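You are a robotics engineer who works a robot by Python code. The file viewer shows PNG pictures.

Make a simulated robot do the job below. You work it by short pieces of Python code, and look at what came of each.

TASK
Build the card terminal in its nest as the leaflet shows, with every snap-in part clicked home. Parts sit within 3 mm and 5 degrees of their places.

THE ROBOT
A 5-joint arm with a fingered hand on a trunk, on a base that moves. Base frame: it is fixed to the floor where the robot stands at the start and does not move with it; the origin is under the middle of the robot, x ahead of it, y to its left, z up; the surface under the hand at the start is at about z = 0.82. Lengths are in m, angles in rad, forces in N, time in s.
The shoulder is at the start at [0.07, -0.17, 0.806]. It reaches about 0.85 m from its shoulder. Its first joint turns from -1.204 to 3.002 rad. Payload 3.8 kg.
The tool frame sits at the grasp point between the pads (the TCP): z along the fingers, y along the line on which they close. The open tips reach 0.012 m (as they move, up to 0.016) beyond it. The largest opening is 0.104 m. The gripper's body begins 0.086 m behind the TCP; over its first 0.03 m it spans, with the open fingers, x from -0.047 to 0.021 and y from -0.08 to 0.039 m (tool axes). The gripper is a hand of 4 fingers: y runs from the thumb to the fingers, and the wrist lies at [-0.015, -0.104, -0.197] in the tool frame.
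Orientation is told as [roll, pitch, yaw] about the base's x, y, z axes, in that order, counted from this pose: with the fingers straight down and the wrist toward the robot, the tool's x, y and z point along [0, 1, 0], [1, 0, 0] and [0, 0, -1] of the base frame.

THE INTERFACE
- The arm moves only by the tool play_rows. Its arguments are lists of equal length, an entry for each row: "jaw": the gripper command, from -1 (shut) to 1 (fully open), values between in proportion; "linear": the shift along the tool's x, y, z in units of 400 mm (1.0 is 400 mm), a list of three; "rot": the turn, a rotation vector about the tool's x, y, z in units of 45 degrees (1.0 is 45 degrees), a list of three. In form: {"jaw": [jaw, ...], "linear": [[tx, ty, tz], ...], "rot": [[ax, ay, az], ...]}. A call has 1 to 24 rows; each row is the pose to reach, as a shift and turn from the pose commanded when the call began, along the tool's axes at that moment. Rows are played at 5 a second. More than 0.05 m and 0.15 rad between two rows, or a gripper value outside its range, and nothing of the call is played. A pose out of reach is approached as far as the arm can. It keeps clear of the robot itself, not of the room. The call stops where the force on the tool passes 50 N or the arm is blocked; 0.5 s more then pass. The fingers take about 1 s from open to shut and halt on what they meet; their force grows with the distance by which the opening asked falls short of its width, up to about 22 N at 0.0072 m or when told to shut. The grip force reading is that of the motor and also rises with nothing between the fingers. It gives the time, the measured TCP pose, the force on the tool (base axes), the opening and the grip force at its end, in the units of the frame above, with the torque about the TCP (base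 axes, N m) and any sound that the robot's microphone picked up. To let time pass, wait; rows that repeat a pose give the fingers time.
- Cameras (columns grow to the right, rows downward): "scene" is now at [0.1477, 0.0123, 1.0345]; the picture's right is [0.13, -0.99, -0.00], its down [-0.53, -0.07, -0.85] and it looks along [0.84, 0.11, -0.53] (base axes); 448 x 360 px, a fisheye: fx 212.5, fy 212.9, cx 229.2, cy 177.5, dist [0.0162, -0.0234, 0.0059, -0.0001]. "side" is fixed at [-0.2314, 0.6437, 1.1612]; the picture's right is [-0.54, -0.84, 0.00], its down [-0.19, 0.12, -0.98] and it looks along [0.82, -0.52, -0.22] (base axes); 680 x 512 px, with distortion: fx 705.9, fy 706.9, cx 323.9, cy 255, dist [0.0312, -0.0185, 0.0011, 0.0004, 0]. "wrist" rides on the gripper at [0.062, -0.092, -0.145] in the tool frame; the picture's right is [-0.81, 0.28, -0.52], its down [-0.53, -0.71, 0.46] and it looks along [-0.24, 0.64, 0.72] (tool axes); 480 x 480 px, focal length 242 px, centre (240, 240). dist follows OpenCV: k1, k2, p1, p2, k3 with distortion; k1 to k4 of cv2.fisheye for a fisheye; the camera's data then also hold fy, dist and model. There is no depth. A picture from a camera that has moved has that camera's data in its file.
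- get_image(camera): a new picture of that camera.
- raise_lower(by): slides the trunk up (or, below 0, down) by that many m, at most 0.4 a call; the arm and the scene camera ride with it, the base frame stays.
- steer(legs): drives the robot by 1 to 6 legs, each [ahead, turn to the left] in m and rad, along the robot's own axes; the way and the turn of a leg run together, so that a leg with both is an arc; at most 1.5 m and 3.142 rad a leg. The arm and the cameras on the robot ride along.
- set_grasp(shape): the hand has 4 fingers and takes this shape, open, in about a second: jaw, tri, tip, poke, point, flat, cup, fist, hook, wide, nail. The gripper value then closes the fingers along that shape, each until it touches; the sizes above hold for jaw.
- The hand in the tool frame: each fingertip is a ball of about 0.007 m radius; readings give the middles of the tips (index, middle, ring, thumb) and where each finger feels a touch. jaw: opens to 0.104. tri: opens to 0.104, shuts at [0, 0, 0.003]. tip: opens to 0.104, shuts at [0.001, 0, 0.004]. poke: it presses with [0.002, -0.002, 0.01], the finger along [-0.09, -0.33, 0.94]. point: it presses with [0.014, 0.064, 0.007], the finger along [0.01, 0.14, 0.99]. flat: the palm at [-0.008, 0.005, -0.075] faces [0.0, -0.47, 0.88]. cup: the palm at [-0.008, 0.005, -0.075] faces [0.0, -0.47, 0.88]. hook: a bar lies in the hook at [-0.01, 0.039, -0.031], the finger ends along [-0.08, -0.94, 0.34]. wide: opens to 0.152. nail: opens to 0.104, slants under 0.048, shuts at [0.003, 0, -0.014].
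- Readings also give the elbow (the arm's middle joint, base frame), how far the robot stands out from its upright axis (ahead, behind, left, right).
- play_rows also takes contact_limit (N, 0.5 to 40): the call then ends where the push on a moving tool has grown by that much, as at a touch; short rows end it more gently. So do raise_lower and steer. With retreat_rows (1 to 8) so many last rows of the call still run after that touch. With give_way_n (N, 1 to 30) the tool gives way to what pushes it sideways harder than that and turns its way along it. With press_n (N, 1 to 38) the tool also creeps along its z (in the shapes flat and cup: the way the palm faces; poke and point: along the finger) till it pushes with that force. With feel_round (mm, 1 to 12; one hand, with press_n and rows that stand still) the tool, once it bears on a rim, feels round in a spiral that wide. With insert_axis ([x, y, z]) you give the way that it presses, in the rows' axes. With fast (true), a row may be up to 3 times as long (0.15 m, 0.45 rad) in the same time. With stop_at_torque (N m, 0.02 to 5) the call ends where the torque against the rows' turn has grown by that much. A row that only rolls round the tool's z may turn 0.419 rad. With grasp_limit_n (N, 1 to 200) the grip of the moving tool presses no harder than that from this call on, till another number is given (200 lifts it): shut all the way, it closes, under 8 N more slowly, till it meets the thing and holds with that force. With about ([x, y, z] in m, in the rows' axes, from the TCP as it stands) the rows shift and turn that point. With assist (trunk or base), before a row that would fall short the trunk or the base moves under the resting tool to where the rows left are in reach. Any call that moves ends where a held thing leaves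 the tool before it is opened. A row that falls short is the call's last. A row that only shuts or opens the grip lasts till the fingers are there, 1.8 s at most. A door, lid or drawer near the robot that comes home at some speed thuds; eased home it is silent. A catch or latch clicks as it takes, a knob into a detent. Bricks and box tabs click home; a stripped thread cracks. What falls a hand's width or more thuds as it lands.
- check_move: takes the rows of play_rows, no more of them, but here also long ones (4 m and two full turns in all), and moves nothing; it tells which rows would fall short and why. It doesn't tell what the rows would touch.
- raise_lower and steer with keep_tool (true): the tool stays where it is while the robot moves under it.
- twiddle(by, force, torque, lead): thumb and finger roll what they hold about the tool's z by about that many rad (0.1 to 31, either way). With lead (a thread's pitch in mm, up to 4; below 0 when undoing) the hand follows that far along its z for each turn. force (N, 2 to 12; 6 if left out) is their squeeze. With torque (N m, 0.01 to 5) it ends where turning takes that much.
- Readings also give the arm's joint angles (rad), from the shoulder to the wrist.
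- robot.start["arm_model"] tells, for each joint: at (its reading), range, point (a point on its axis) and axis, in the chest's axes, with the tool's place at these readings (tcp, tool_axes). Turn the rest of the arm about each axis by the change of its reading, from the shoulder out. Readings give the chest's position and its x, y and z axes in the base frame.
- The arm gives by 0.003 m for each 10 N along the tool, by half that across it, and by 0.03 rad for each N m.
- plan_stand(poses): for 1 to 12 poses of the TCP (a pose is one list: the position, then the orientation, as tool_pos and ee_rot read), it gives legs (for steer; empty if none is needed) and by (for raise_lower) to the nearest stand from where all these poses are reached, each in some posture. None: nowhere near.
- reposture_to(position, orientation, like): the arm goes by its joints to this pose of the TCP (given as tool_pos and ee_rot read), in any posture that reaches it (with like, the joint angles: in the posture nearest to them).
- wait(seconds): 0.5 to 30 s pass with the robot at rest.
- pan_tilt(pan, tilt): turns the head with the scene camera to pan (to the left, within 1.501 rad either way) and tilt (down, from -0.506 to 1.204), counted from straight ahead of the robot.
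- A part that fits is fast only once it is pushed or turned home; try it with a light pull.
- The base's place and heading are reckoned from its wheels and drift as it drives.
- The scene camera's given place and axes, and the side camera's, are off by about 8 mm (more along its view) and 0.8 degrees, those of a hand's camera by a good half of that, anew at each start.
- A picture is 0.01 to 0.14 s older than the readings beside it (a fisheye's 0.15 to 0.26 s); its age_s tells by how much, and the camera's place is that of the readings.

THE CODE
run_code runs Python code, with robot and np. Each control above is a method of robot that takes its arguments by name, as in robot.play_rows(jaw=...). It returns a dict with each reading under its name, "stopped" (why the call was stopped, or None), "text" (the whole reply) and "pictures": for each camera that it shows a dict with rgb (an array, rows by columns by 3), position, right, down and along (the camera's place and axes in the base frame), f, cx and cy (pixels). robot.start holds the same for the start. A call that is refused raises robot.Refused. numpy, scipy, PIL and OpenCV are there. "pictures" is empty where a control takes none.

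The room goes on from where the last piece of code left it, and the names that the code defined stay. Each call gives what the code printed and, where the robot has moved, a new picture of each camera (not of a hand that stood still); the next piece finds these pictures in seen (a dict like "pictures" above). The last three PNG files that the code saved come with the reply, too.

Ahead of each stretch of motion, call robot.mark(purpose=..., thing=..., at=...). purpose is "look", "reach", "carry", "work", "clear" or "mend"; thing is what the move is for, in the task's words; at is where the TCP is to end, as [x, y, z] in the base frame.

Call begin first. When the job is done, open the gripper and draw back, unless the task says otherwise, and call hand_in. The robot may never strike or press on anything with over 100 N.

Request:
begin()

```text
The code runs in /workdir/runs/start0.
time: 0.0
tool_pos: [0.5962, -0.0513, 1.0559]
ee_rot: [-0.001, 0.002, 0.001]
ft_force: [0.8, 0.0, 0.4]
moment: [0.02, 0.02, 0.0]
gripper_width: 0.1035
grip_force: 0.1
shape: jaw
fingertips: [[0.0059, 0.0578, 0.003], [-0.0107, 0.0593, 0.0037], [-0.028, 0.0587, 0.0], [0.0002, -0.0602, 0.0021]]
joint angles: [2.217, -0.169, 0.0, 0.368, 0.0, -1.937, 0.169]
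elbow: [0.3217, -0.1142, 1.0314]
trunk travel left (down, up): [-0.258, 0.682]
robot x, y, heading: [-0.0006, 0.0005, 0.002]
stands out: [0.672, 0.272, 0.309, 0.309]
chest position: [-0.0003, -0.0002, 0.805]
chest axes: [[1.0, 0.0, 0.0], [0.0, 1.0, 0.0001], [0.0, -0.0001, 1.0]]
head pan, tilt: [0.126, 0.562]
at 0 s; pictures: scene, wrist, side
```

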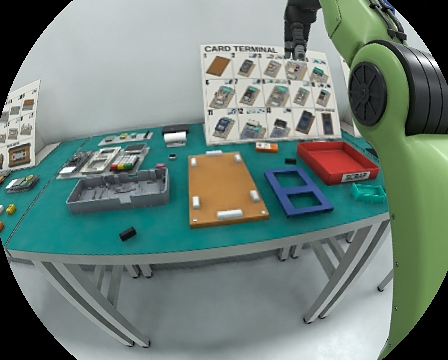

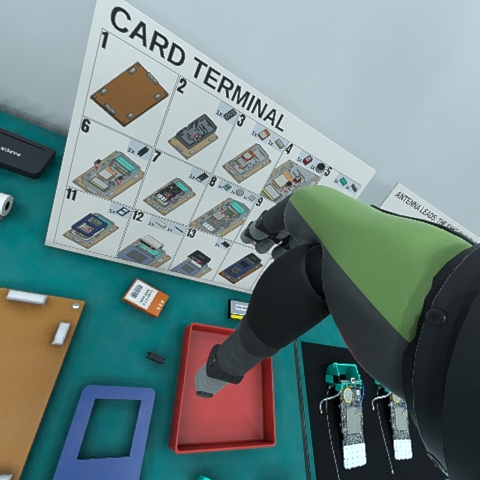

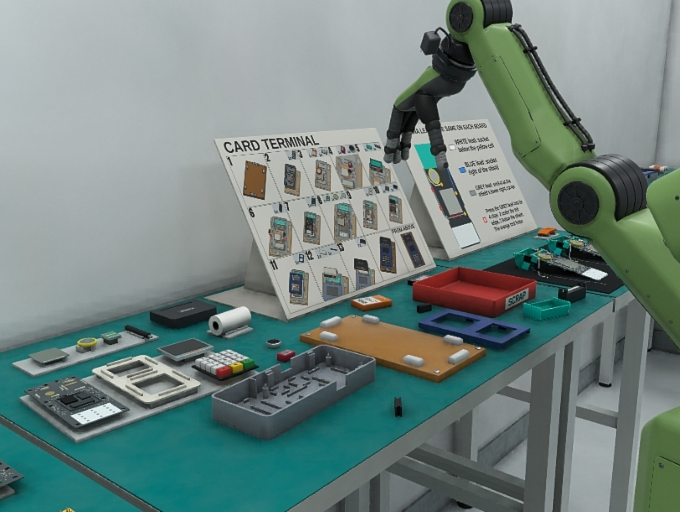

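```python
import cv2, os, json
from PIL import Image
print(os.getcwd())
print(robot.start.keys())
print(robot.start['arm_model'])
for k,v in robot.start['pictures'].items():
    print(k,{a:b for a,b in v.items() if a!='rgb'})
def crop(img,box,s,name,interp=cv2.INTER_CUBIC):
    x0,y0,x1,y1=box
    c=cv2.resize(img[y0:y1,x0:x1],None,fx=s,fy=s,interpolation=interp)
    Image.fromarray(c).save(name)
P=robot.start['pictures']
crop(P['wrist']['rgb'],(30,0,390,300),4,'a.png')
crop(P['side']['rgb'],(200,110,460,330),5,'b.png')
crop(P['scene']['rgb'],(0,30,400,260),4,'c.png')
```

```text
/workdir/runs/start0
dict_keys(['stopped', 'text', 'time', 'tool_pos', 'ee_rot', 'ft_force', 'moment', 'gripper_width', 'grip_force', 'shape', 'fingertips', 'joint angles', 'elbow', 'trunk travel left (down, up)', 'robot x, y, heading', 'stands out', 'chest position', 'chest axes', 'head pan, tilt', 'pictures', 'arm_model'])
{'at': [2.21604, -0.16895, 0.0, 0.36792, 0.0, -1.93801, 0.16895], 'range': [[-1.15192, 2.96706], [-0.40143, 2.56563], [0.0, 0.0], [0.03491, 2.51327], [0.0, 0.0], [-2.00713, 2.00713], [-3.00197, 3.00197]], 'point': [[0.07, -0.1004, 0.0001], [0.07, -0.1695, 0.0001], [0.1502, -0.1524, 0.0605], [0.3196, -0.1124, 0.225], [0.3916, -0.0964, 0.2855], [0.4916, -0.0661, 0.4475], [0.5247, -0.0661, 0.4036]], 'axis': [[0.0, -1.0, 0.0001], [0.6014, -0.0001, -0.799], [0.0, 0.0, 0.0], [0.1343, -0.9858, 0.1012], [0.0, 0.0, 0.0], [0.1343, -0.9858, 0.1012], [0.6019, 0.0, -0.7986]], 'slides': [False, False, False, False, False, False, False], 'tcp': [0.5961, -0.0511, 0.2503], 'tool_axes': [[-0.0001, 1.0, 0.0], [1.0, 0.0001, 0.0001], [0.0001, 0.0, -1.0]]}
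scene {'position': array([0.1477, 0.0123, 1.0345]), 'right': array([ 1.261e-01, -9.920e-01, -1.000e-04]), 'down': array([-0.5281, -0.067 , -0.8465]), 'along': array([ 0.8398,  0.1068, -0.5324]), 'f': 212.5, 'cx': 229.2, 'cy': 177.5, 'fy': 212.9, 'dist': array([ 0.0162, -0.0234,  0.0059, -0.0001]), 'model': 'fisheye', 'age_s': 0.22}
wrist {'position': array([0.5053, 0.0124, 1.1998]), 'right': array([ 0.2748, -0.8103,  0.5176]), 'down': array([-0.714 , -0.5325, -0.4546]), 'along': array([ 0.6439, -0.2447, -0.7249]), 'f': 242.2, 'cx': 240.0, 'cy': 240.0, 'age_s': 0.085}
side {'position': array([-0.2314,  0.6437,  1.1612]), 'right': array([-0.5356, -0.8445,  0.    ]), 'down': array([-0.1872,  0.1187, -0.9751]), 'along': array([ 0.8235, -0.5222, -0.2217]), 'f': 705.9, 'cx': 323.9, 'cy': 255.0, 'fy': 706.9, 'dist': array([ 0.0312, -0.0185,  0.0011,  0.0004,  0.    ]), 'model': 'radial', 'age_s': 0.104}
at 0 s; pictures: a.png, b.png, c.png
```

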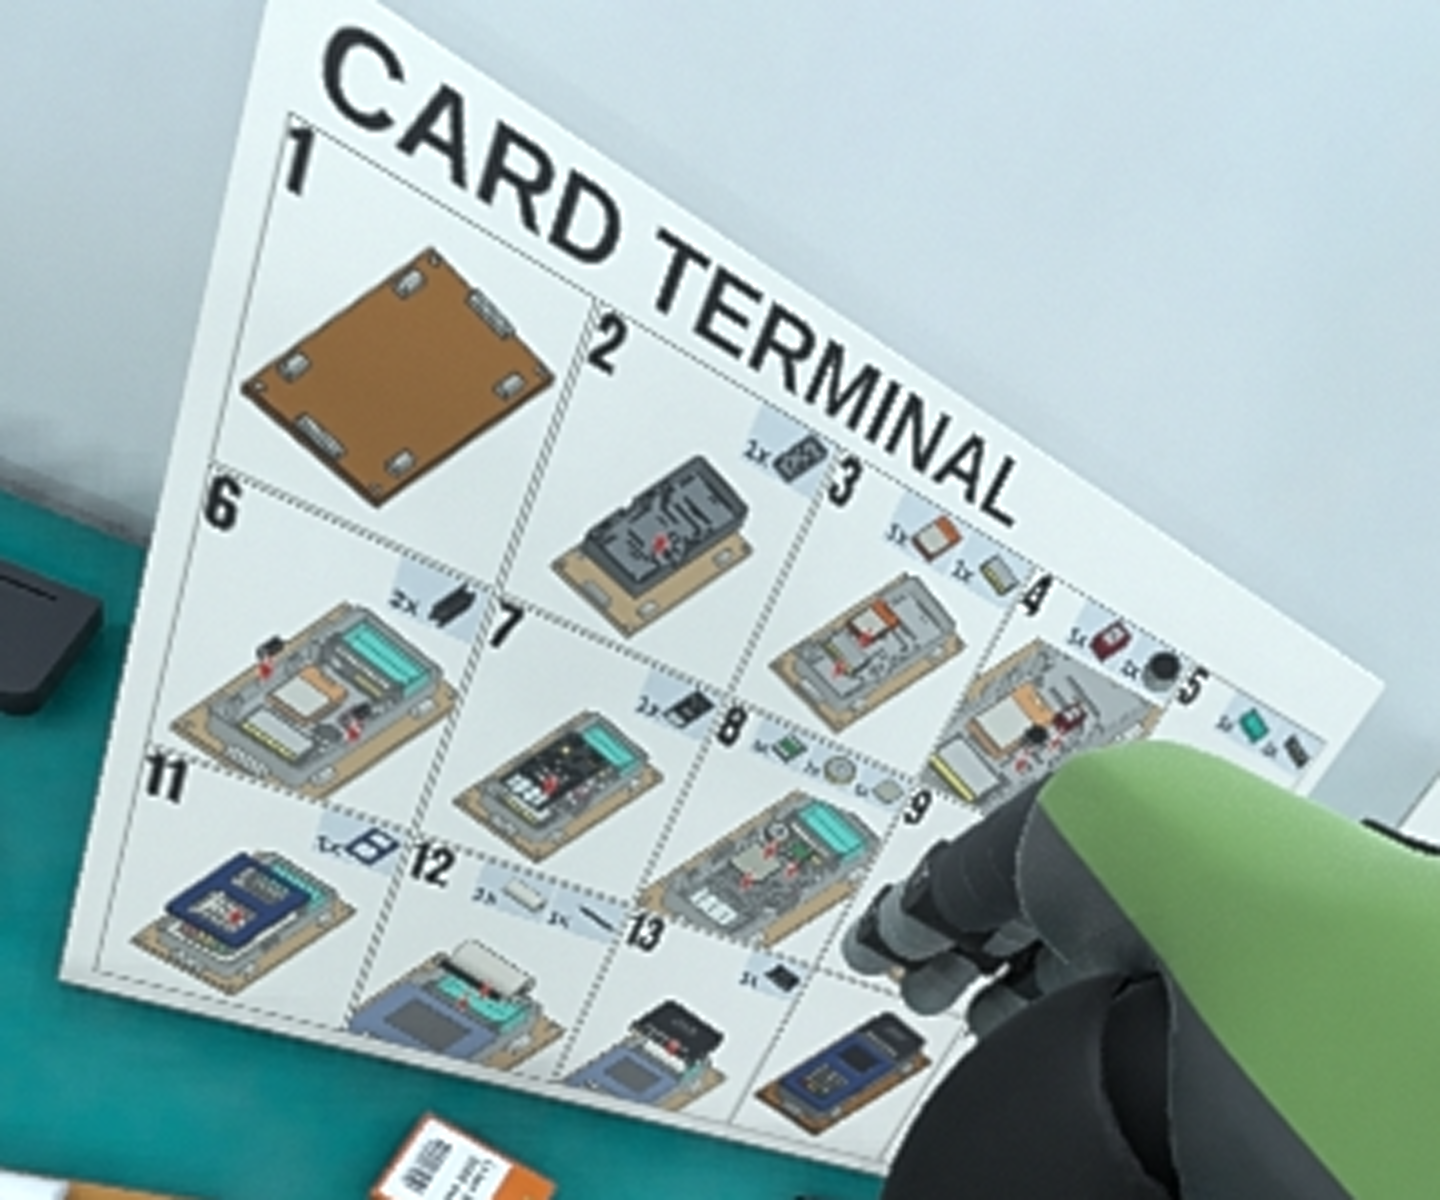

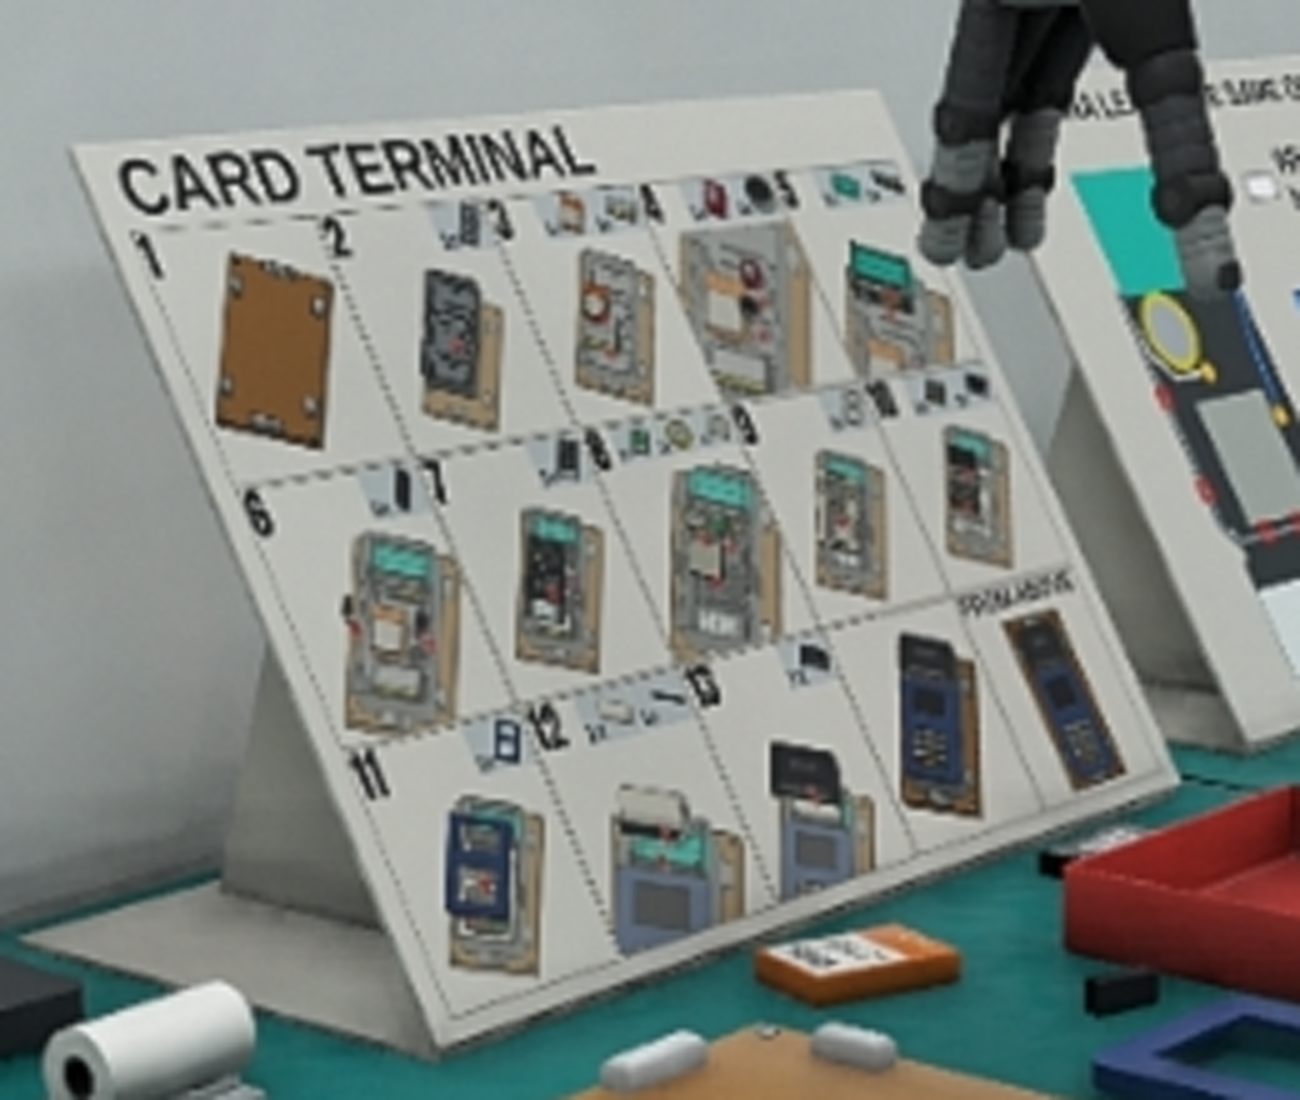

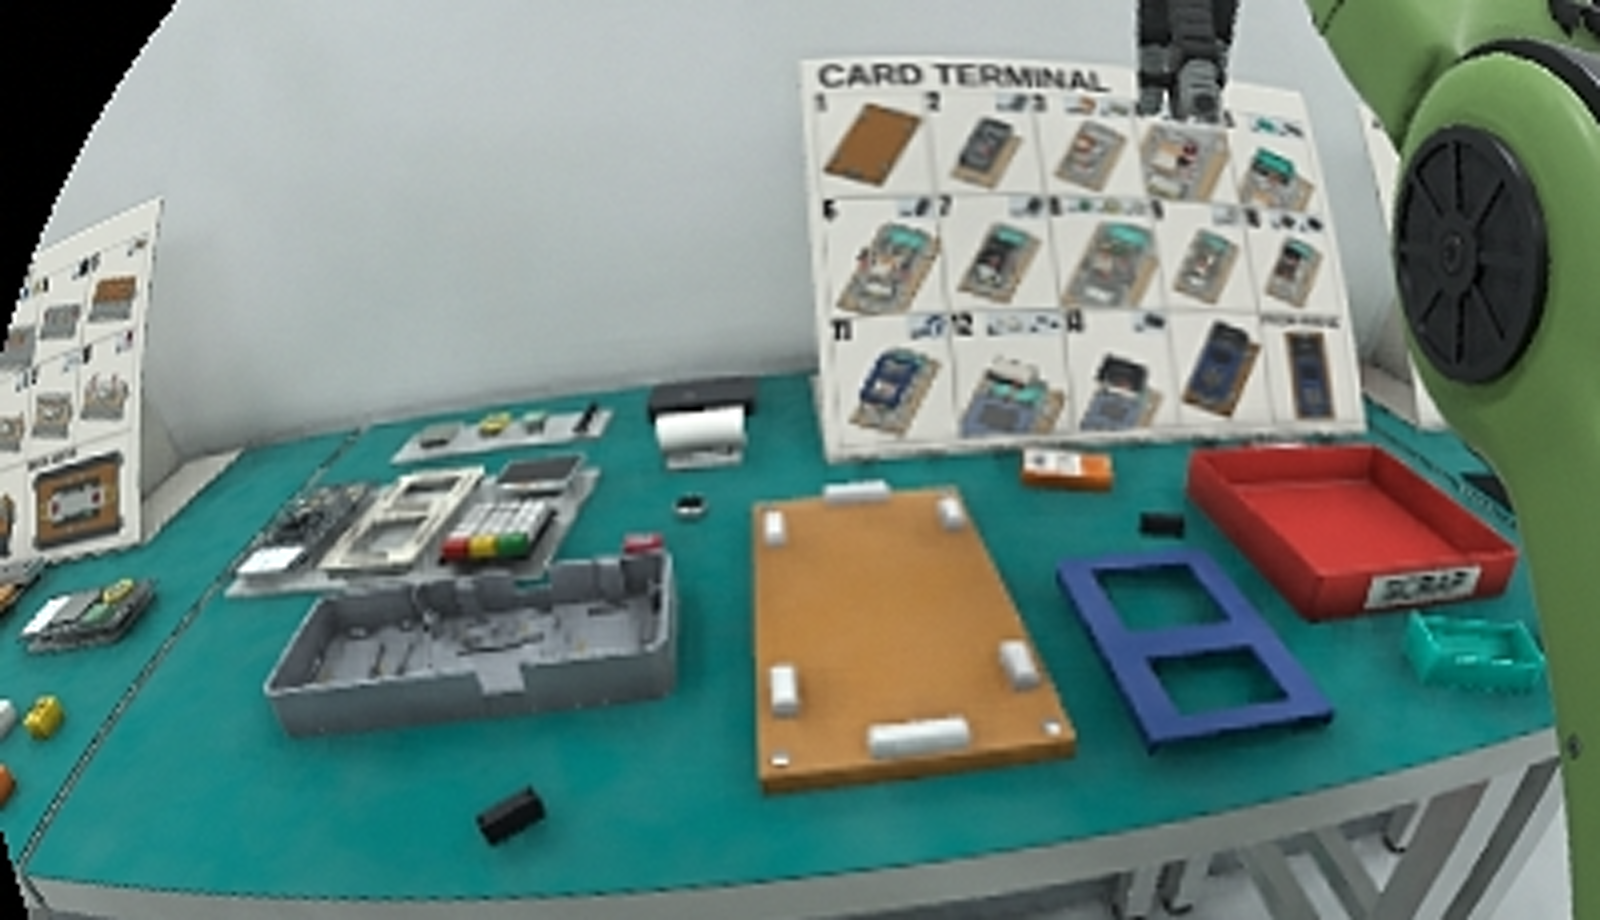

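```python
import time, pickle
from scipy.spatial.transform import Rotation as Rot
from scipy.optimize import least_squares
np.set_printoptions(precision=4,suppress=True,linewidth=160)
def getimg(cam,n=1):
    acc=None
    for i in range(n):
        r=robot.get_image(camera=cam); p=r['pictures'][cam]
        acc=p['rgb'].astype(np.float32) if acc is None else acc+p['rgb']
    p=dict(p); p['rgb']=np.clip(acc/n+0.5,0,255).astype(np.uint8); p['cam']=cam
    p['state']={k:v for k,v in r.items() if k!='pictures'}
    return p
def camR(p): 
    R=np.stack([p['right'],p['down'],p['along']],1); U,_,V=np.linalg.svd(R); return U@V
def proj(p,X):
    X=np.asarray(X,float); sh=X.shape[:-1]
    c=(X.reshape(-1,3)-p['position'])@camR(p)
    f=p['f']; fy=p.get('fy',f)
    if p.get('model')=='fisheye':
        r=np.hypot(c[:,0],c[:,1]); th=np.arctan2(r,c[:,2]); k=p['dist']
        td=th*(1+k[0]*th**2+k[1]*th**4+k[2]*th**6+k[3]*th**8)
        x=c[:,0]/np.maximum(r,1e-9)*td; y=c[:,1]/np.maximum(r,1e-9)*td
    else:
        z=np.maximum(c[:,2],1e-4)
        x=c[:,0]/z; y=c[:,1]/z
        if 'dist' in p:
            k1,k2,p1,p2,k3=p['dist']; r2=np.minimum(x*x+y*y,1.0)
            g=1+k1*r2+k2*r2**2+k3*r2**3
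            x,y=x*g+2*p1*x*y+p2*(r2+2*x*x), y*g+p1*(r2+2*y*y)+2*p2*x*y
    return np.stack([f*x+p['cx'],fy*y+p['cy']],-1).reshape(*sh,2)
def ray(p,uv):
    uv=np.asarray(uv,float).reshape(-1,1,2)
    K=np.array([[p['f'],0,p['cx']],[0,p.get('fy',p['f']),p['cy']],[0,0,1]])
    if p.get('model')=='fisheye': n=cv2.fisheye.undistortPoints(uv,K,np.array(p['dist']))
    else: n=cv2.undistortPoints(uv,K,np.array(p.get('dist',np.zeros(5))))
    d=np.c_[n.reshape(-1,2),np.ones(len(uv))]@camR(p).T
    return d/np.linalg.norm(d,axis=1,keepdims=True)
def onz(p,uv,z):
    d=ray(p,uv); t=(z-p['position'][2])/d[:,2]; return p['position']+d*t[:,None]
def tri(obs):
    A=np.zeros((3,3)); b=np.zeros(3)
    for p,uv in obs:
        d=ray(p,uv)[0]; M=np.eye(3)-np.outer(d,d); A+=M; b+=M@p['position']
    X=np.linalg.solve(A,b); return X,[proj(p,X)-np.array(uv) for p,uv in obs]
def ortho(p,xr,yr,z,res=0.0005,grid=0.01,name=None,lab=True):
    # up = +x, left = +y
    xs=np.arange(xr[1],xr[0],-res); ys=np.arange(yr[1],yr[0],-res)
    XX,YY=np.meshgrid(xs,ys,indexing='ij')
    uv=proj(p,np.stack([XX,YY,np.full_like(XX,z)],-1)).astype(np.float32)
    o=cv2.remap(p['rgb'],uv[...,0],uv[...,1],cv2.INTER_CUBIC)
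    if grid:
        for x in np.arange(np.ceil(xr[0]/grid)*grid,xr[1],grid):
            r=int(round((xr[1]-x)/res)); cv2.line(o,(0,r),(8,r),(255,255,0),1); cv2.putText(o,'%d'%round(x*1000),(10,r+4),0,0.4,(255,255,0),1,cv2.LINE_AA)
            for y in np.arange(np.ceil(yr[0]/grid)*grid,yr[1],grid):
                c=int(round((yr[1]-y)/res)); cv2.circle(o,(c,r),1,(255,0,255),-1)
        for y in np.arange(np.ceil(yr[0]/grid)*grid,yr[1],grid):
            c=int(round((yr[1]-y)/res)); cv2.line(o,(c,0),(c,8),(255,255,0),1); cv2.putText(o,'%d'%round(y*1000),(c-12,20),0,0.4,(255,255,0),1,cv2.LINE_AA)
    if name: Image.fromarray(o).save(name)
    return o
S0=getimg('scene',8); D0=getimg('side',8); W0=getimg('wrist',8)
print(S0['state'].keys())
ortho(S0,(0.25,0.85),(-0.4,0.5),0.82,0.0006,0.05,'a.png')
ortho(D0,(0.25,0.85),(-0.4,0.5),0.82,0.0006,0.05,'b.png')
crop(D0['rgb'],(0,260,620,460),2.6,'c.png')
```

```text
dict_keys(['stopped', 'text', 'taken'])
at 0 s; pictures: a.png, b.png, c.png
```

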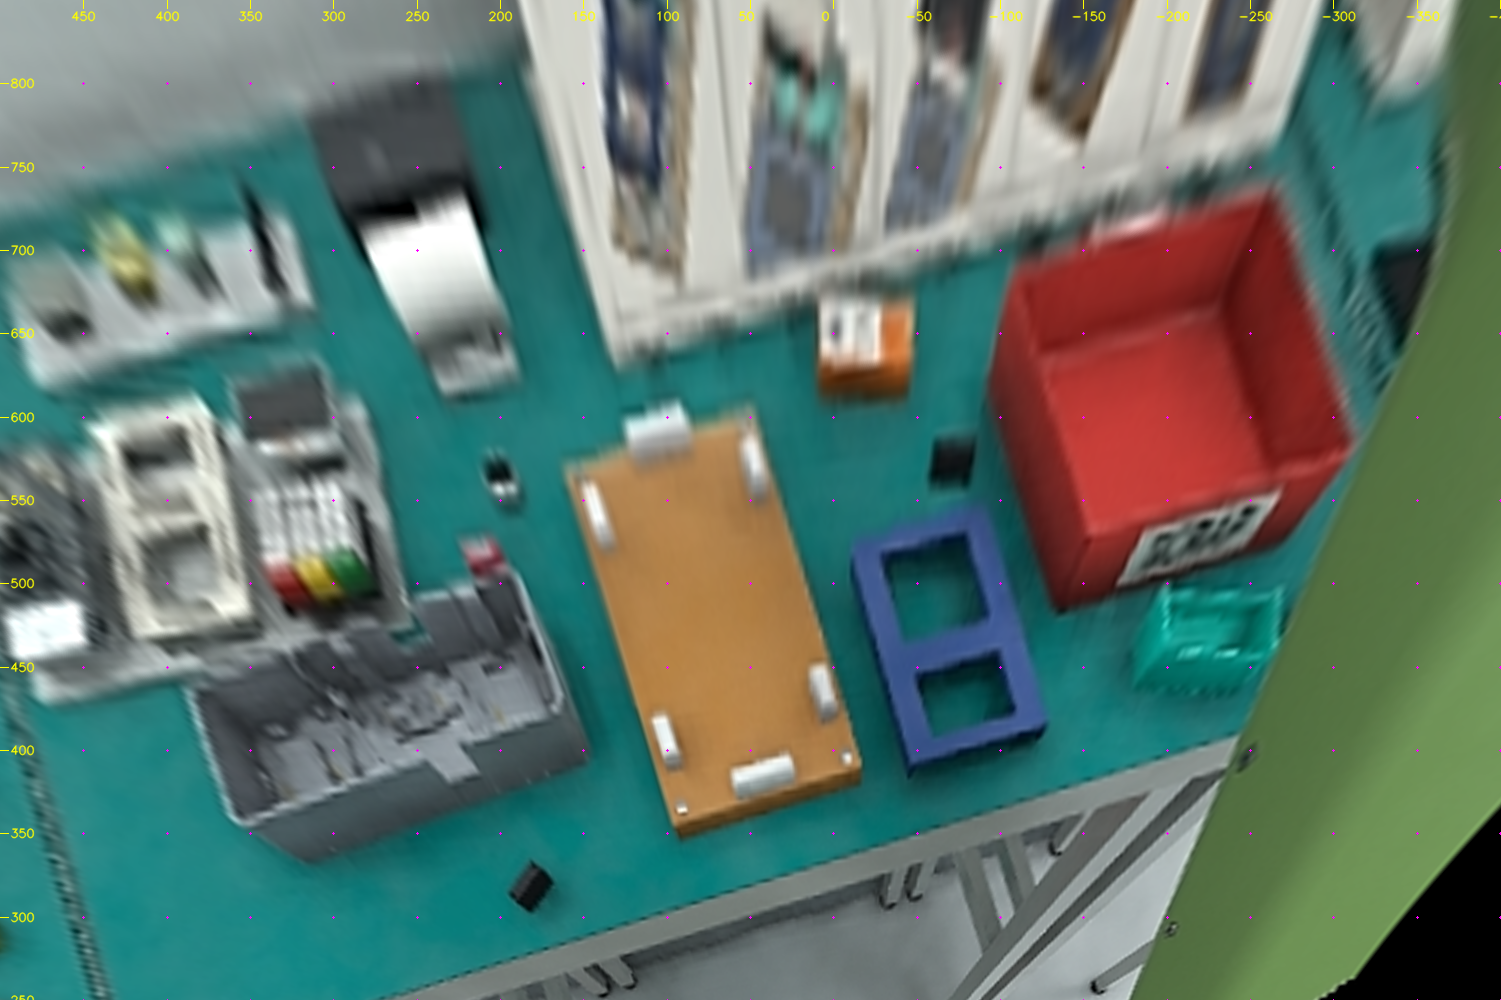

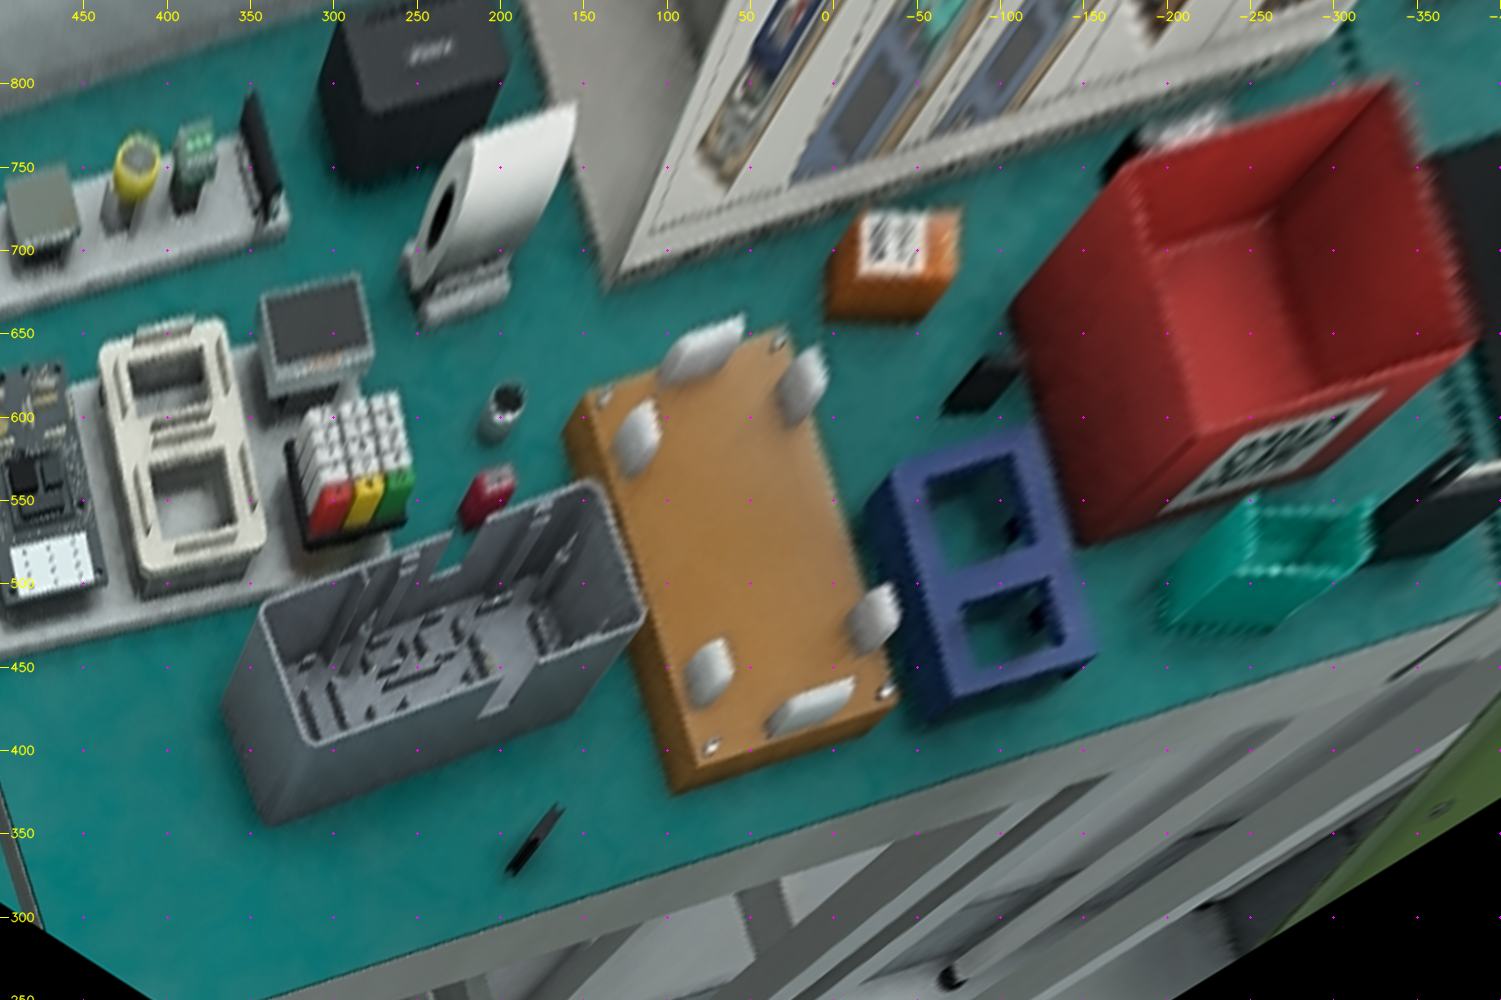

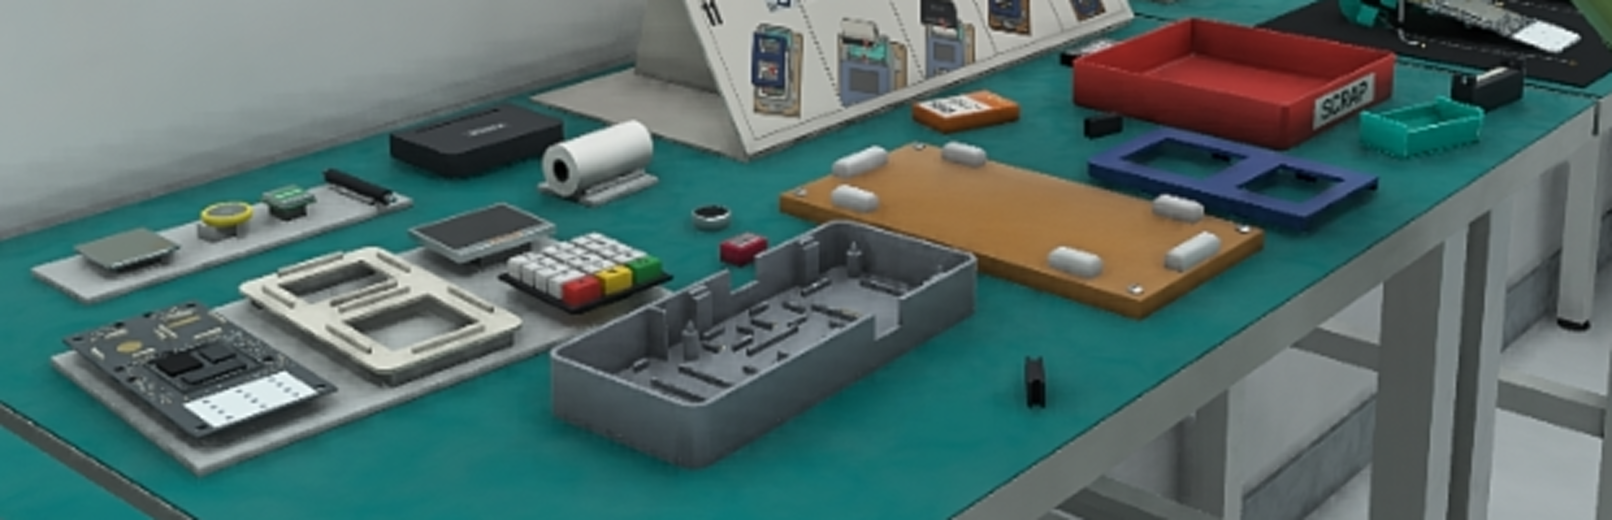

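```python
AM=robot.start['arm_model']
R0=np.array([[0,1,0],[1,0,0],[0,0,-1.]]).T
def R_of(rpy): return Rot.from_euler('xyz',rpy).as_matrix()@R0
def rpy_of(R): return Rot.from_matrix(R@R0.T).as_euler('xyz')
def Rz(a): return Rot.from_euler('z',a).as_matrix()
ACT=[0,1,3,5,6]
_ax=np.array(AM['axis']); _pt=np.array(AM['point']); _at=np.array(AM['at']); _rg=np.array(AM['range'])
def rodr(a,t):
    a=a/np.linalg.norm(a); K=np.array([[0,-a[2],a[1]],[a[2],0,-a[0]],[-a[1],a[0],0]]); return np.eye(3)+np.sin(t)*K+(1-np.cos(t))*K@K
def fk(q,pts=False):
    R=np.eye(3); t=np.zeros(3); P=[]
    for j in ACT:
        P.append(R@_pt[j]+t)
        Rj=rodr(_ax[j],q[j]-_at[j]); tj=_pt[j]-Rj@_pt[j]
        t=R@tj+t; R=R@Rj
    p=R@np.array(AM['tcp'])+t; Rt=R@np.array(AM['tool_axes']).T
    return (p,Rt,P) if pts else (p,Rt)
print(fk(_at,True))
st=robot.start
def rows_to(st,p,R):
    p0=np.array(st['tool_pos']); Rc=R_of(st['ee_rot'])
    return (Rc.T@(np.array(p)-p0)/0.4).tolist(), (Rot.from_matrix(Rc.T@R).as_rotvec()/(np.pi/4)).tolist()
for p,yaw in [([0.48,0.07,0.86],0.29),([0.48,0.07,0.86],0),([0.48,0.07,0.86],1.86),([0.48,0.07,0.86],-1.28),([0.42,0.27,0.86],0.29),([0.48,-0.17,0.86],0.29)]:
    l,r=rows_to(st,p,R_of([0,0,yaw]))
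    c=robot.check_move(jaw=[1],linear=[l],rot=[r]); print(p,yaw,c['text'])
    c=robot.plan_stand(poses=[p+[0,0,yaw]]); print('   ',c)
```

```text
(array([ 0.5961, -0.0511,  0.2503]), array([[-0.0001,  1.    ,  0.0001],
       [ 1.    ,  0.0001,  0.    ],
       [ 0.    ,  0.0001, -1.    ]]), [array([ 0.07  , -0.1004,  0.0001]), array([ 0.07  , -0.1695,  0.0001]), array([ 0.3196, -0.1124,  0.225 ]), array([ 0.4916, -0.0661,  0.4475]), array([ 0.5247, -0.0661,  0.4036])])
[0.48, 0.07, 0.86] 0.29 would fall short: row 1 (row 1: joint 4 at its end (1 is at the shoulder); short by 0.249 m and 0.279 rad; no clear posture reaches the last pose from here; with assist the robot looks for a place from which the rows are in reach)
fingertips at the last pose, as now bent (base frame): [[0.534, 0.093, 0.857], [0.54, 0.077, 0.856], [0.545, 0.06, 0.86], [0.424, 0.054, 0.858]]
    {'stopped': None, 'text': 'legs: [[0.0, -1.107], [-0.1677, 0.0], [0.0, 1.107]]\nby: 0.3', 'legs': [[0.0, -1.107], [-0.1677, 0.0], [0.0, 1.107]], 'by': 0.3, 'pictures': {}}
[0.48, 0.07, 0.86] 0 would fall short: row 1 (row 1: joint 4 at its end (1 is at the shoulder); short by 0.249 m and 0.017 rad; no clear posture reaches the last pose from here; with assist the robot looks for a place from which the rows are in reach)
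fingertips at the last pose, as now bent (base frame): [[0.538, 0.076, 0.857], [0.539, 0.059, 0.856], [0.539, 0.042, 0.86], [0.421, 0.07, 0.858]]
    {'stopped': None, 'text': 'legs: [[0.0, -0.983], [-0.2704, 0.0], [0.0, 0.983]]\nby: 0.2', 'legs': [[0.0, -0.983], [-0.2704, 0.0], [0.0, 0.983]], 'by': 0.2, 'pictures': {}}
[0.48, 0.07, 0.86] 1.86 would fall short: row 1 (row 1: joint 4 at its end (1 is at the shoulder); short by 0.251 m and 1.815 rad; no clear posture reaches the last pose from here; with assist the robot looks for a place from which the rows are in reach)
fingertips at the last pose, as now bent (base frame): [[0.458, 0.124, 0.857], [0.474, 0.13, 0.856], [0.49, 0.135, 0.86], [0.497, 0.014, 0.858]]
    {'stopped': None, 'text': 'legs: [[0.0, -1.571], [-0.225, 0.0], [0.0, 1.833]]\nby: 0.3', 'legs': [[0.0, -1.571], [-0.225, 0.0], [0.0, 1.833]], 'by': 0.3, 'pictures': {}}
[0.48, 0.07, 0.86] -1.28 would fall short: row 1 (row 1: the arm is stretched; short by 0.257 m and 1.274 rad; no clear posture reaches the last pose from here; with assist the robot looks for a place from which the rows are in reach)
fingertips at the last pose, as now bent (base frame): [[0.503, 0.017, 0.857], [0.487, 0.011, 0.856], [0.47, 0.006, 0.86], [0.464, 0.127, 0.858]]
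    {'stopped': None, 'text': 'legs: None\nby: None', 'legs': None, 'by': None, 'pictures': {}}
[0.42, 0.27, 0.86] 0.29 would fall short: row 1 (row 1: joint 4 at its end (1 is at the shoulder); short by 0.403 m and 0.279 rad; no clear posture reaches the last pose from here; with assist the robot looks for a place from which the rows are in reach)
fingertips at the last pose, as now bent (base frame): [[0.474, 0.293, 0.857], [0.48, 0.277, 0.856], [0.485, 0.26, 0.86], [0.364, 0.254, 0.858]]
    {'stopped': None, 'text': 'legs: None\nby: None', 'legs': None, 'by': None, 'pictures': {}}
[0.48, -0.17, 0.86] 0.29 would fall short: row 1 (row 1: joint 4 at its end (1 is at the shoulder); short by 0.251 m and 0.279 rad; no clear posture reaches the last pose from here; with assist the robot looks for a place from which the rows are in reach)
fingertips at the last pose, as now bent (base frame): [[0.534, -0.147, 0.857], [0.54, -0.163, 0.856], [0.545, -0.18, 0.86], [0.424, -0.186, 0.857]]
    {'stopped': None, 'text': 'legs: None\nby: None', 'legs': None, 'by': None, 'pictures': {}}
at 0 s; pictures: scene, wrist, side
```

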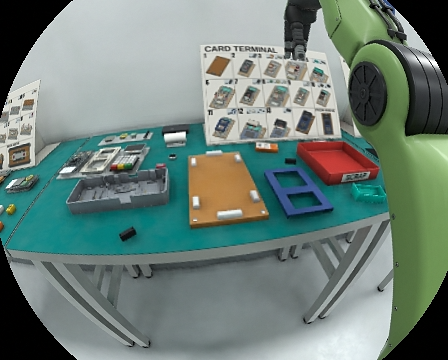

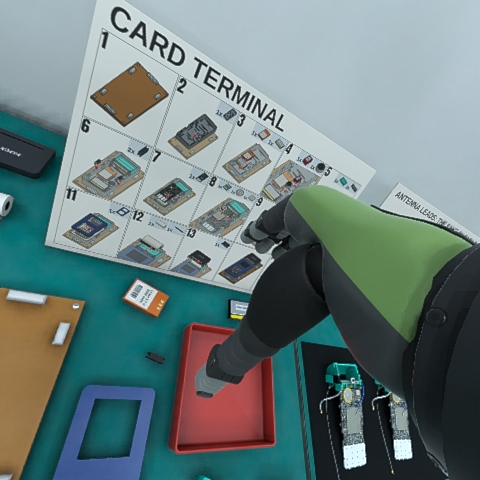

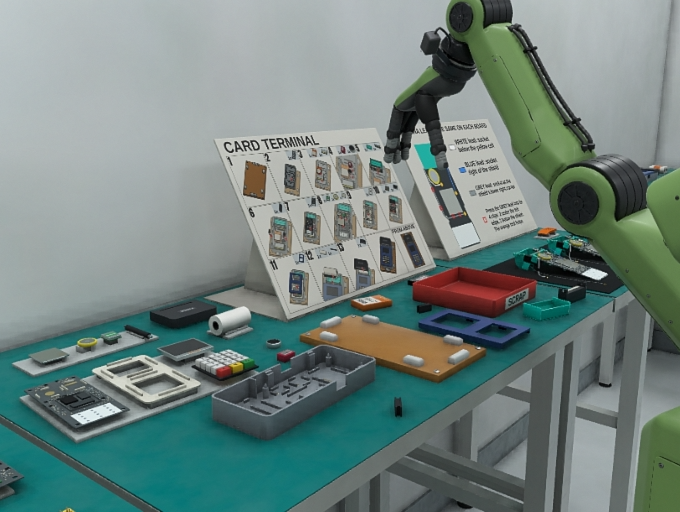

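```python
LO=np.r_[_rg[ACT,0],0.55]; HI=np.r_[_rg[ACT,1],1.485]
def q7(v):
    q=np.zeros(7); q[ACT]=v[:5]; return q
def ik6(p,R,v0=None,tries=6,all_=False):
    # p in robot frame (floor origin)
    def f(v):
        pp,RR=fk(q7(v)); return np.r_[pp+[0,0,v[5]]-p,0.2*Rot.from_matrix(RR@R.T).as_rotvec()]
    rs=np.random.RandomState(0); out=[]
    for i in range(tries):
        v=np.clip(v0,LO+1e-4,HI-1e-4) if (i==0 and v0 is not None) else LO+(HI-LO)*rs.rand(6)
        s=least_squares(f,v,bounds=(LO,HI),max_nfev=40,xtol=1e-7)
        if np.abs(s.fun).max()<3e-4:
            if not all_: return s.x
            if not any(np.abs(s.x-o).max()<0.02 for o in out): out.append(s.x)
    return out if all_ else None
t=time.time()
for yaw in [0,0.3,0.8,1.57]:
    print('yaw',yaw)
    for x in [0.3,0.4,0.5,0.6,0.7,0.8]:
        s=''
        for y in [0.3,0.2,0.1,0,-0.1,-0.2,-0.3,-0.4]:
            o=ik6(np.array([x,y,0.85]),R_of([0,0,yaw]),tries=5,all_=True)
            s+=' %12s'%('/'.join('%.2f'%v[5] for v in o) or '-')
        print(x,s)
print(time.time()-t)
```

```text
yaw 0
0.3             -            -            -            -            -            -         1.25         1.33
0.4             -            -            -            -            -            -         1.20         1.25
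0.5             -            -            -            -            -            -         1.17         1.19
0.6             -            -            -         0.62         0.60         0.59         0.61    1.12/0.66
0.7             -            -            -            -            -            -            -            -
0.8             -            -            -            -            -            -            -            -
yaw 0.3
0.3             -            -            -            -            -            -         1.27         1.33
0.4             -            -            -            -            -         1.11         1.21         1.26
0.5             -            -            -            -            -            -         1.13         1.17
0.6             -            -            -            -            -            -            -         1.02
0.7             -            -         0.83         0.88            -            -            -            -
0.8             -            -            -            -            -            -            -            -
yaw 0.8
0.3             -            -            -            -            -            -         1.28         1.31
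0.4             -            -            -            -            -         1.10         1.21         1.24
0.5             -            -            -            -            -            -         1.07    1.12/0.71
0.6             -            -            -            -            -            -            -            -
0.7             -            -            -            -            -            -            -            -
0.8             -            -            -            -            -            -            -            -
yaw 1.57
0.3             -            -            -            -            -    0.81/1.19    0.69/1.27            -
0.4             -            -            -            -            -            -    0.78/1.17         1.20
0.5             -            -            -            -            -            -            -            -
0.6             -            -            -            -            -            -            -            -
0.7             -            -            -            -            -            -            -            -
0.8             -            -            -            -            -            -            -            -
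95.04439520835876
at 0 s; pictures: none, as the robot has not moved
```

```python
def fk_full(q):
    R=np.eye(3); t=np.zeros(3); out=[]
    for j in ACT:
        out.append((R@_pt[j]+t,R@_ax[j]))
        Rj=rodr(_ax[j],q[j]-_at[j]); tj=_pt[j]-Rj@_pt[j]
        t=R@tj+t; R=R@Rj
    return out,R@np.array(AM['tcp'])+t,R@np.array(AM['tool_axes']).T
o,p,R=fk_full(np.zeros(7))
for a in o: print(a)
print(p,R)
print(robot.start['text'])
```

```text
(array([ 0.07  , -0.1004,  0.0001]), array([ 0.    , -1.    ,  0.0001]))
(array([ 0.07  , -0.1695,  0.0001]), array([-1., -0.,  0.]))
(array([ 0.0996, -0.1695, -0.3394]), array([ 0.    , -1.    ,  0.0002]))
(array([ 0.07  , -0.1696, -0.6229]), array([ 0.    , -1.    ,  0.0002]))
(array([ 0.07  , -0.1696, -0.6779]), array([-0.0001, -0.0002, -1.    ]))
[ 0.0347 -0.1546 -0.8432] [[-0.0001  0.7986 -0.6019]
 [ 1.      0.     -0.0001]
 [-0.0001 -0.6019 -0.7986]]
time: 0.0
tool_pos: [0.5962, -0.0513, 1.0559]
ee_rot: [-0.001, 0.002, 0.001]
ft_force: [0.8, 0.0, 0.4]
moment: [0.02, 0.02, 0.0]
gripper_width: 0.1035
grip_force: 0.1
shape: jaw
fingertips: [[0.0059, 0.0578, 0.003], [-0.0107, 0.0593, 0.0037], [-0.028, 0.0587, 0.0], [0.0002, -0.0602, 0.0021]]
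joint angles: [2.217, -0.169, 0.0, 0.368, 0.0, -1.937, 0.169]
elbow: [0.3217, -0.1142, 1.0314]
trunk travel left (down, up): [-0.258, 0.682]
robot x, y, heading: [-0.0006, 0.0005, 0.002]
stands out: [0.672, 0.272, 0.309, 0.309]
chest position: [-0.0003, -0.0002, 0.805]
chest axes: [[1.0, 0.0, 0.0], [0.0, 1.0, 0.0001], [0.0, -0.0001, 1.0]]
head pan, tilt: [0.126, 0.562]
at 0 s; pictures: none, as the robot has not moved
```

```python
SH=np.array([0.07,-0.1695,0]); U_=np.array([0.0296,-0.3394]); F_=np.array([-0.0296,-0.2835])
RT0=np.array([[0,0.7986,-0.6019],[1,0,0],[0,-0.6019,-0.7986]])
WT=RT0.T@np.array([0.0347-0.07,0.0150,-0.8432+0.6229]); A7=np.array([0,0.6019,0.7986]); print(WT)
def wrap(a): return (a+np.pi)%(2*np.pi)-np.pi
def manifold(R,q2,q4,sgn):
    a=R@A7
    with np.errstate(all='ignore'):
        c=-a[1]/np.sin(q2); ok=np.abs(c)<=1; phi=sgn*np.arccos(np.clip(c,-1,1))
    bx=np.sin(phi); bz=-np.cos(phi)*np.cos(q2)
    q1=wrap(np.arctan2(a[2],a[0])-np.arctan2(bz,bx)-0.9)+0.9
    wx=U_[0]+F_[0]*np.cos(q4)-F_[1]*np.sin(q4); wz=U_[1]+F_[0]*np.sin(q4)+F_[1]*np.cos(q4)
    vx=wx; vy=wz*np.sin(q2); vz=wz*np.cos(q2)
    W=np.stack([vx*np.cos(q1)-vz*np.sin(q1),vy,vx*np.sin(q1)+vz*np.cos(q1)],-1)
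    q6=wrap(phi-q4)
    ok=ok&(q1>_rg[0,0])&(q1<_rg[0,1])&(np.abs(q6)<2.007)
    return W+SH+R@WT,q1,q6,ok
def plotman(Rs,labels,name,z=0.85):
    tiles=[]
    for R,lb in zip(Rs,labels):
        im=np.full((400,400,3),255,np.uint8)
        q2,q4=np.meshgrid(np.linspace(-0.4,2.56,500),np.linspace(0.04,2.5,300))
        for sg in (-1,1):
            P,q1,q6,ok=manifold(R,q2,q4,sg); h=z-P[...,2]; ok&=(h>0.55)&(h<1.485)
            r=((0.9-P[...,0][ok])/0.003).astype(int); c=((0.25-P[...,1][ok])/0.003).astype(int)
            col=cv2.applyColorMap((np.clip((h[ok]-0.55)/0.94,0,1)*255).astype(np.uint8)[:,None],cv2.COLORMAP_JET)
            m=(r>=0)&(r<400)&(c>=0)&(c<400)
            if m.any(): im[r[m],c[m]]=col[:,0,::-1][m]
        for v in np.arange(-0.2,0.9,0.2):
            r=int((0.9-v)/0.003); cv2.line(im,(0,r),(400,r),(170,170,170)); cv2.putText(im,'%.1f'%v,(0,r),0,0.4,(0,0,0))
        for v in np.arange(-0.8,0.25,0.2):
            c=int((0.25-v)/0.003); cv2.line(im,(c,0),(c,400),(170,170,170)); cv2.putText(im,'%.1f'%v,(c,395),0,0.4,(0,0,0))
        cv2.circle(im,(83,300),100,(0,0,0)); cv2.putText(im,lb,(150,20),0,0.6,(0,0,0),2); im[:,-1]=0; im[-1]=0
        tiles.append(im)
    while len(tiles)%4: tiles.append(np.zeros_like(tiles[0]))
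    Image.fromarray(np.vstack([np.hstack(tiles[i:i+4]) for i in range(0,len(tiles),4)])).save(name)
ys=[-120,-90,-60,-45,-30,-15,-4,4,15,30,45,60,90,120,150,176]
plotman([R_of([0,0,np.radians(y)]) for y in ys],['yaw %d'%y for y in ys],'a.png')
```

```text
[0.015  0.1044 0.1972]
at 0 s; pictures: a.png
```

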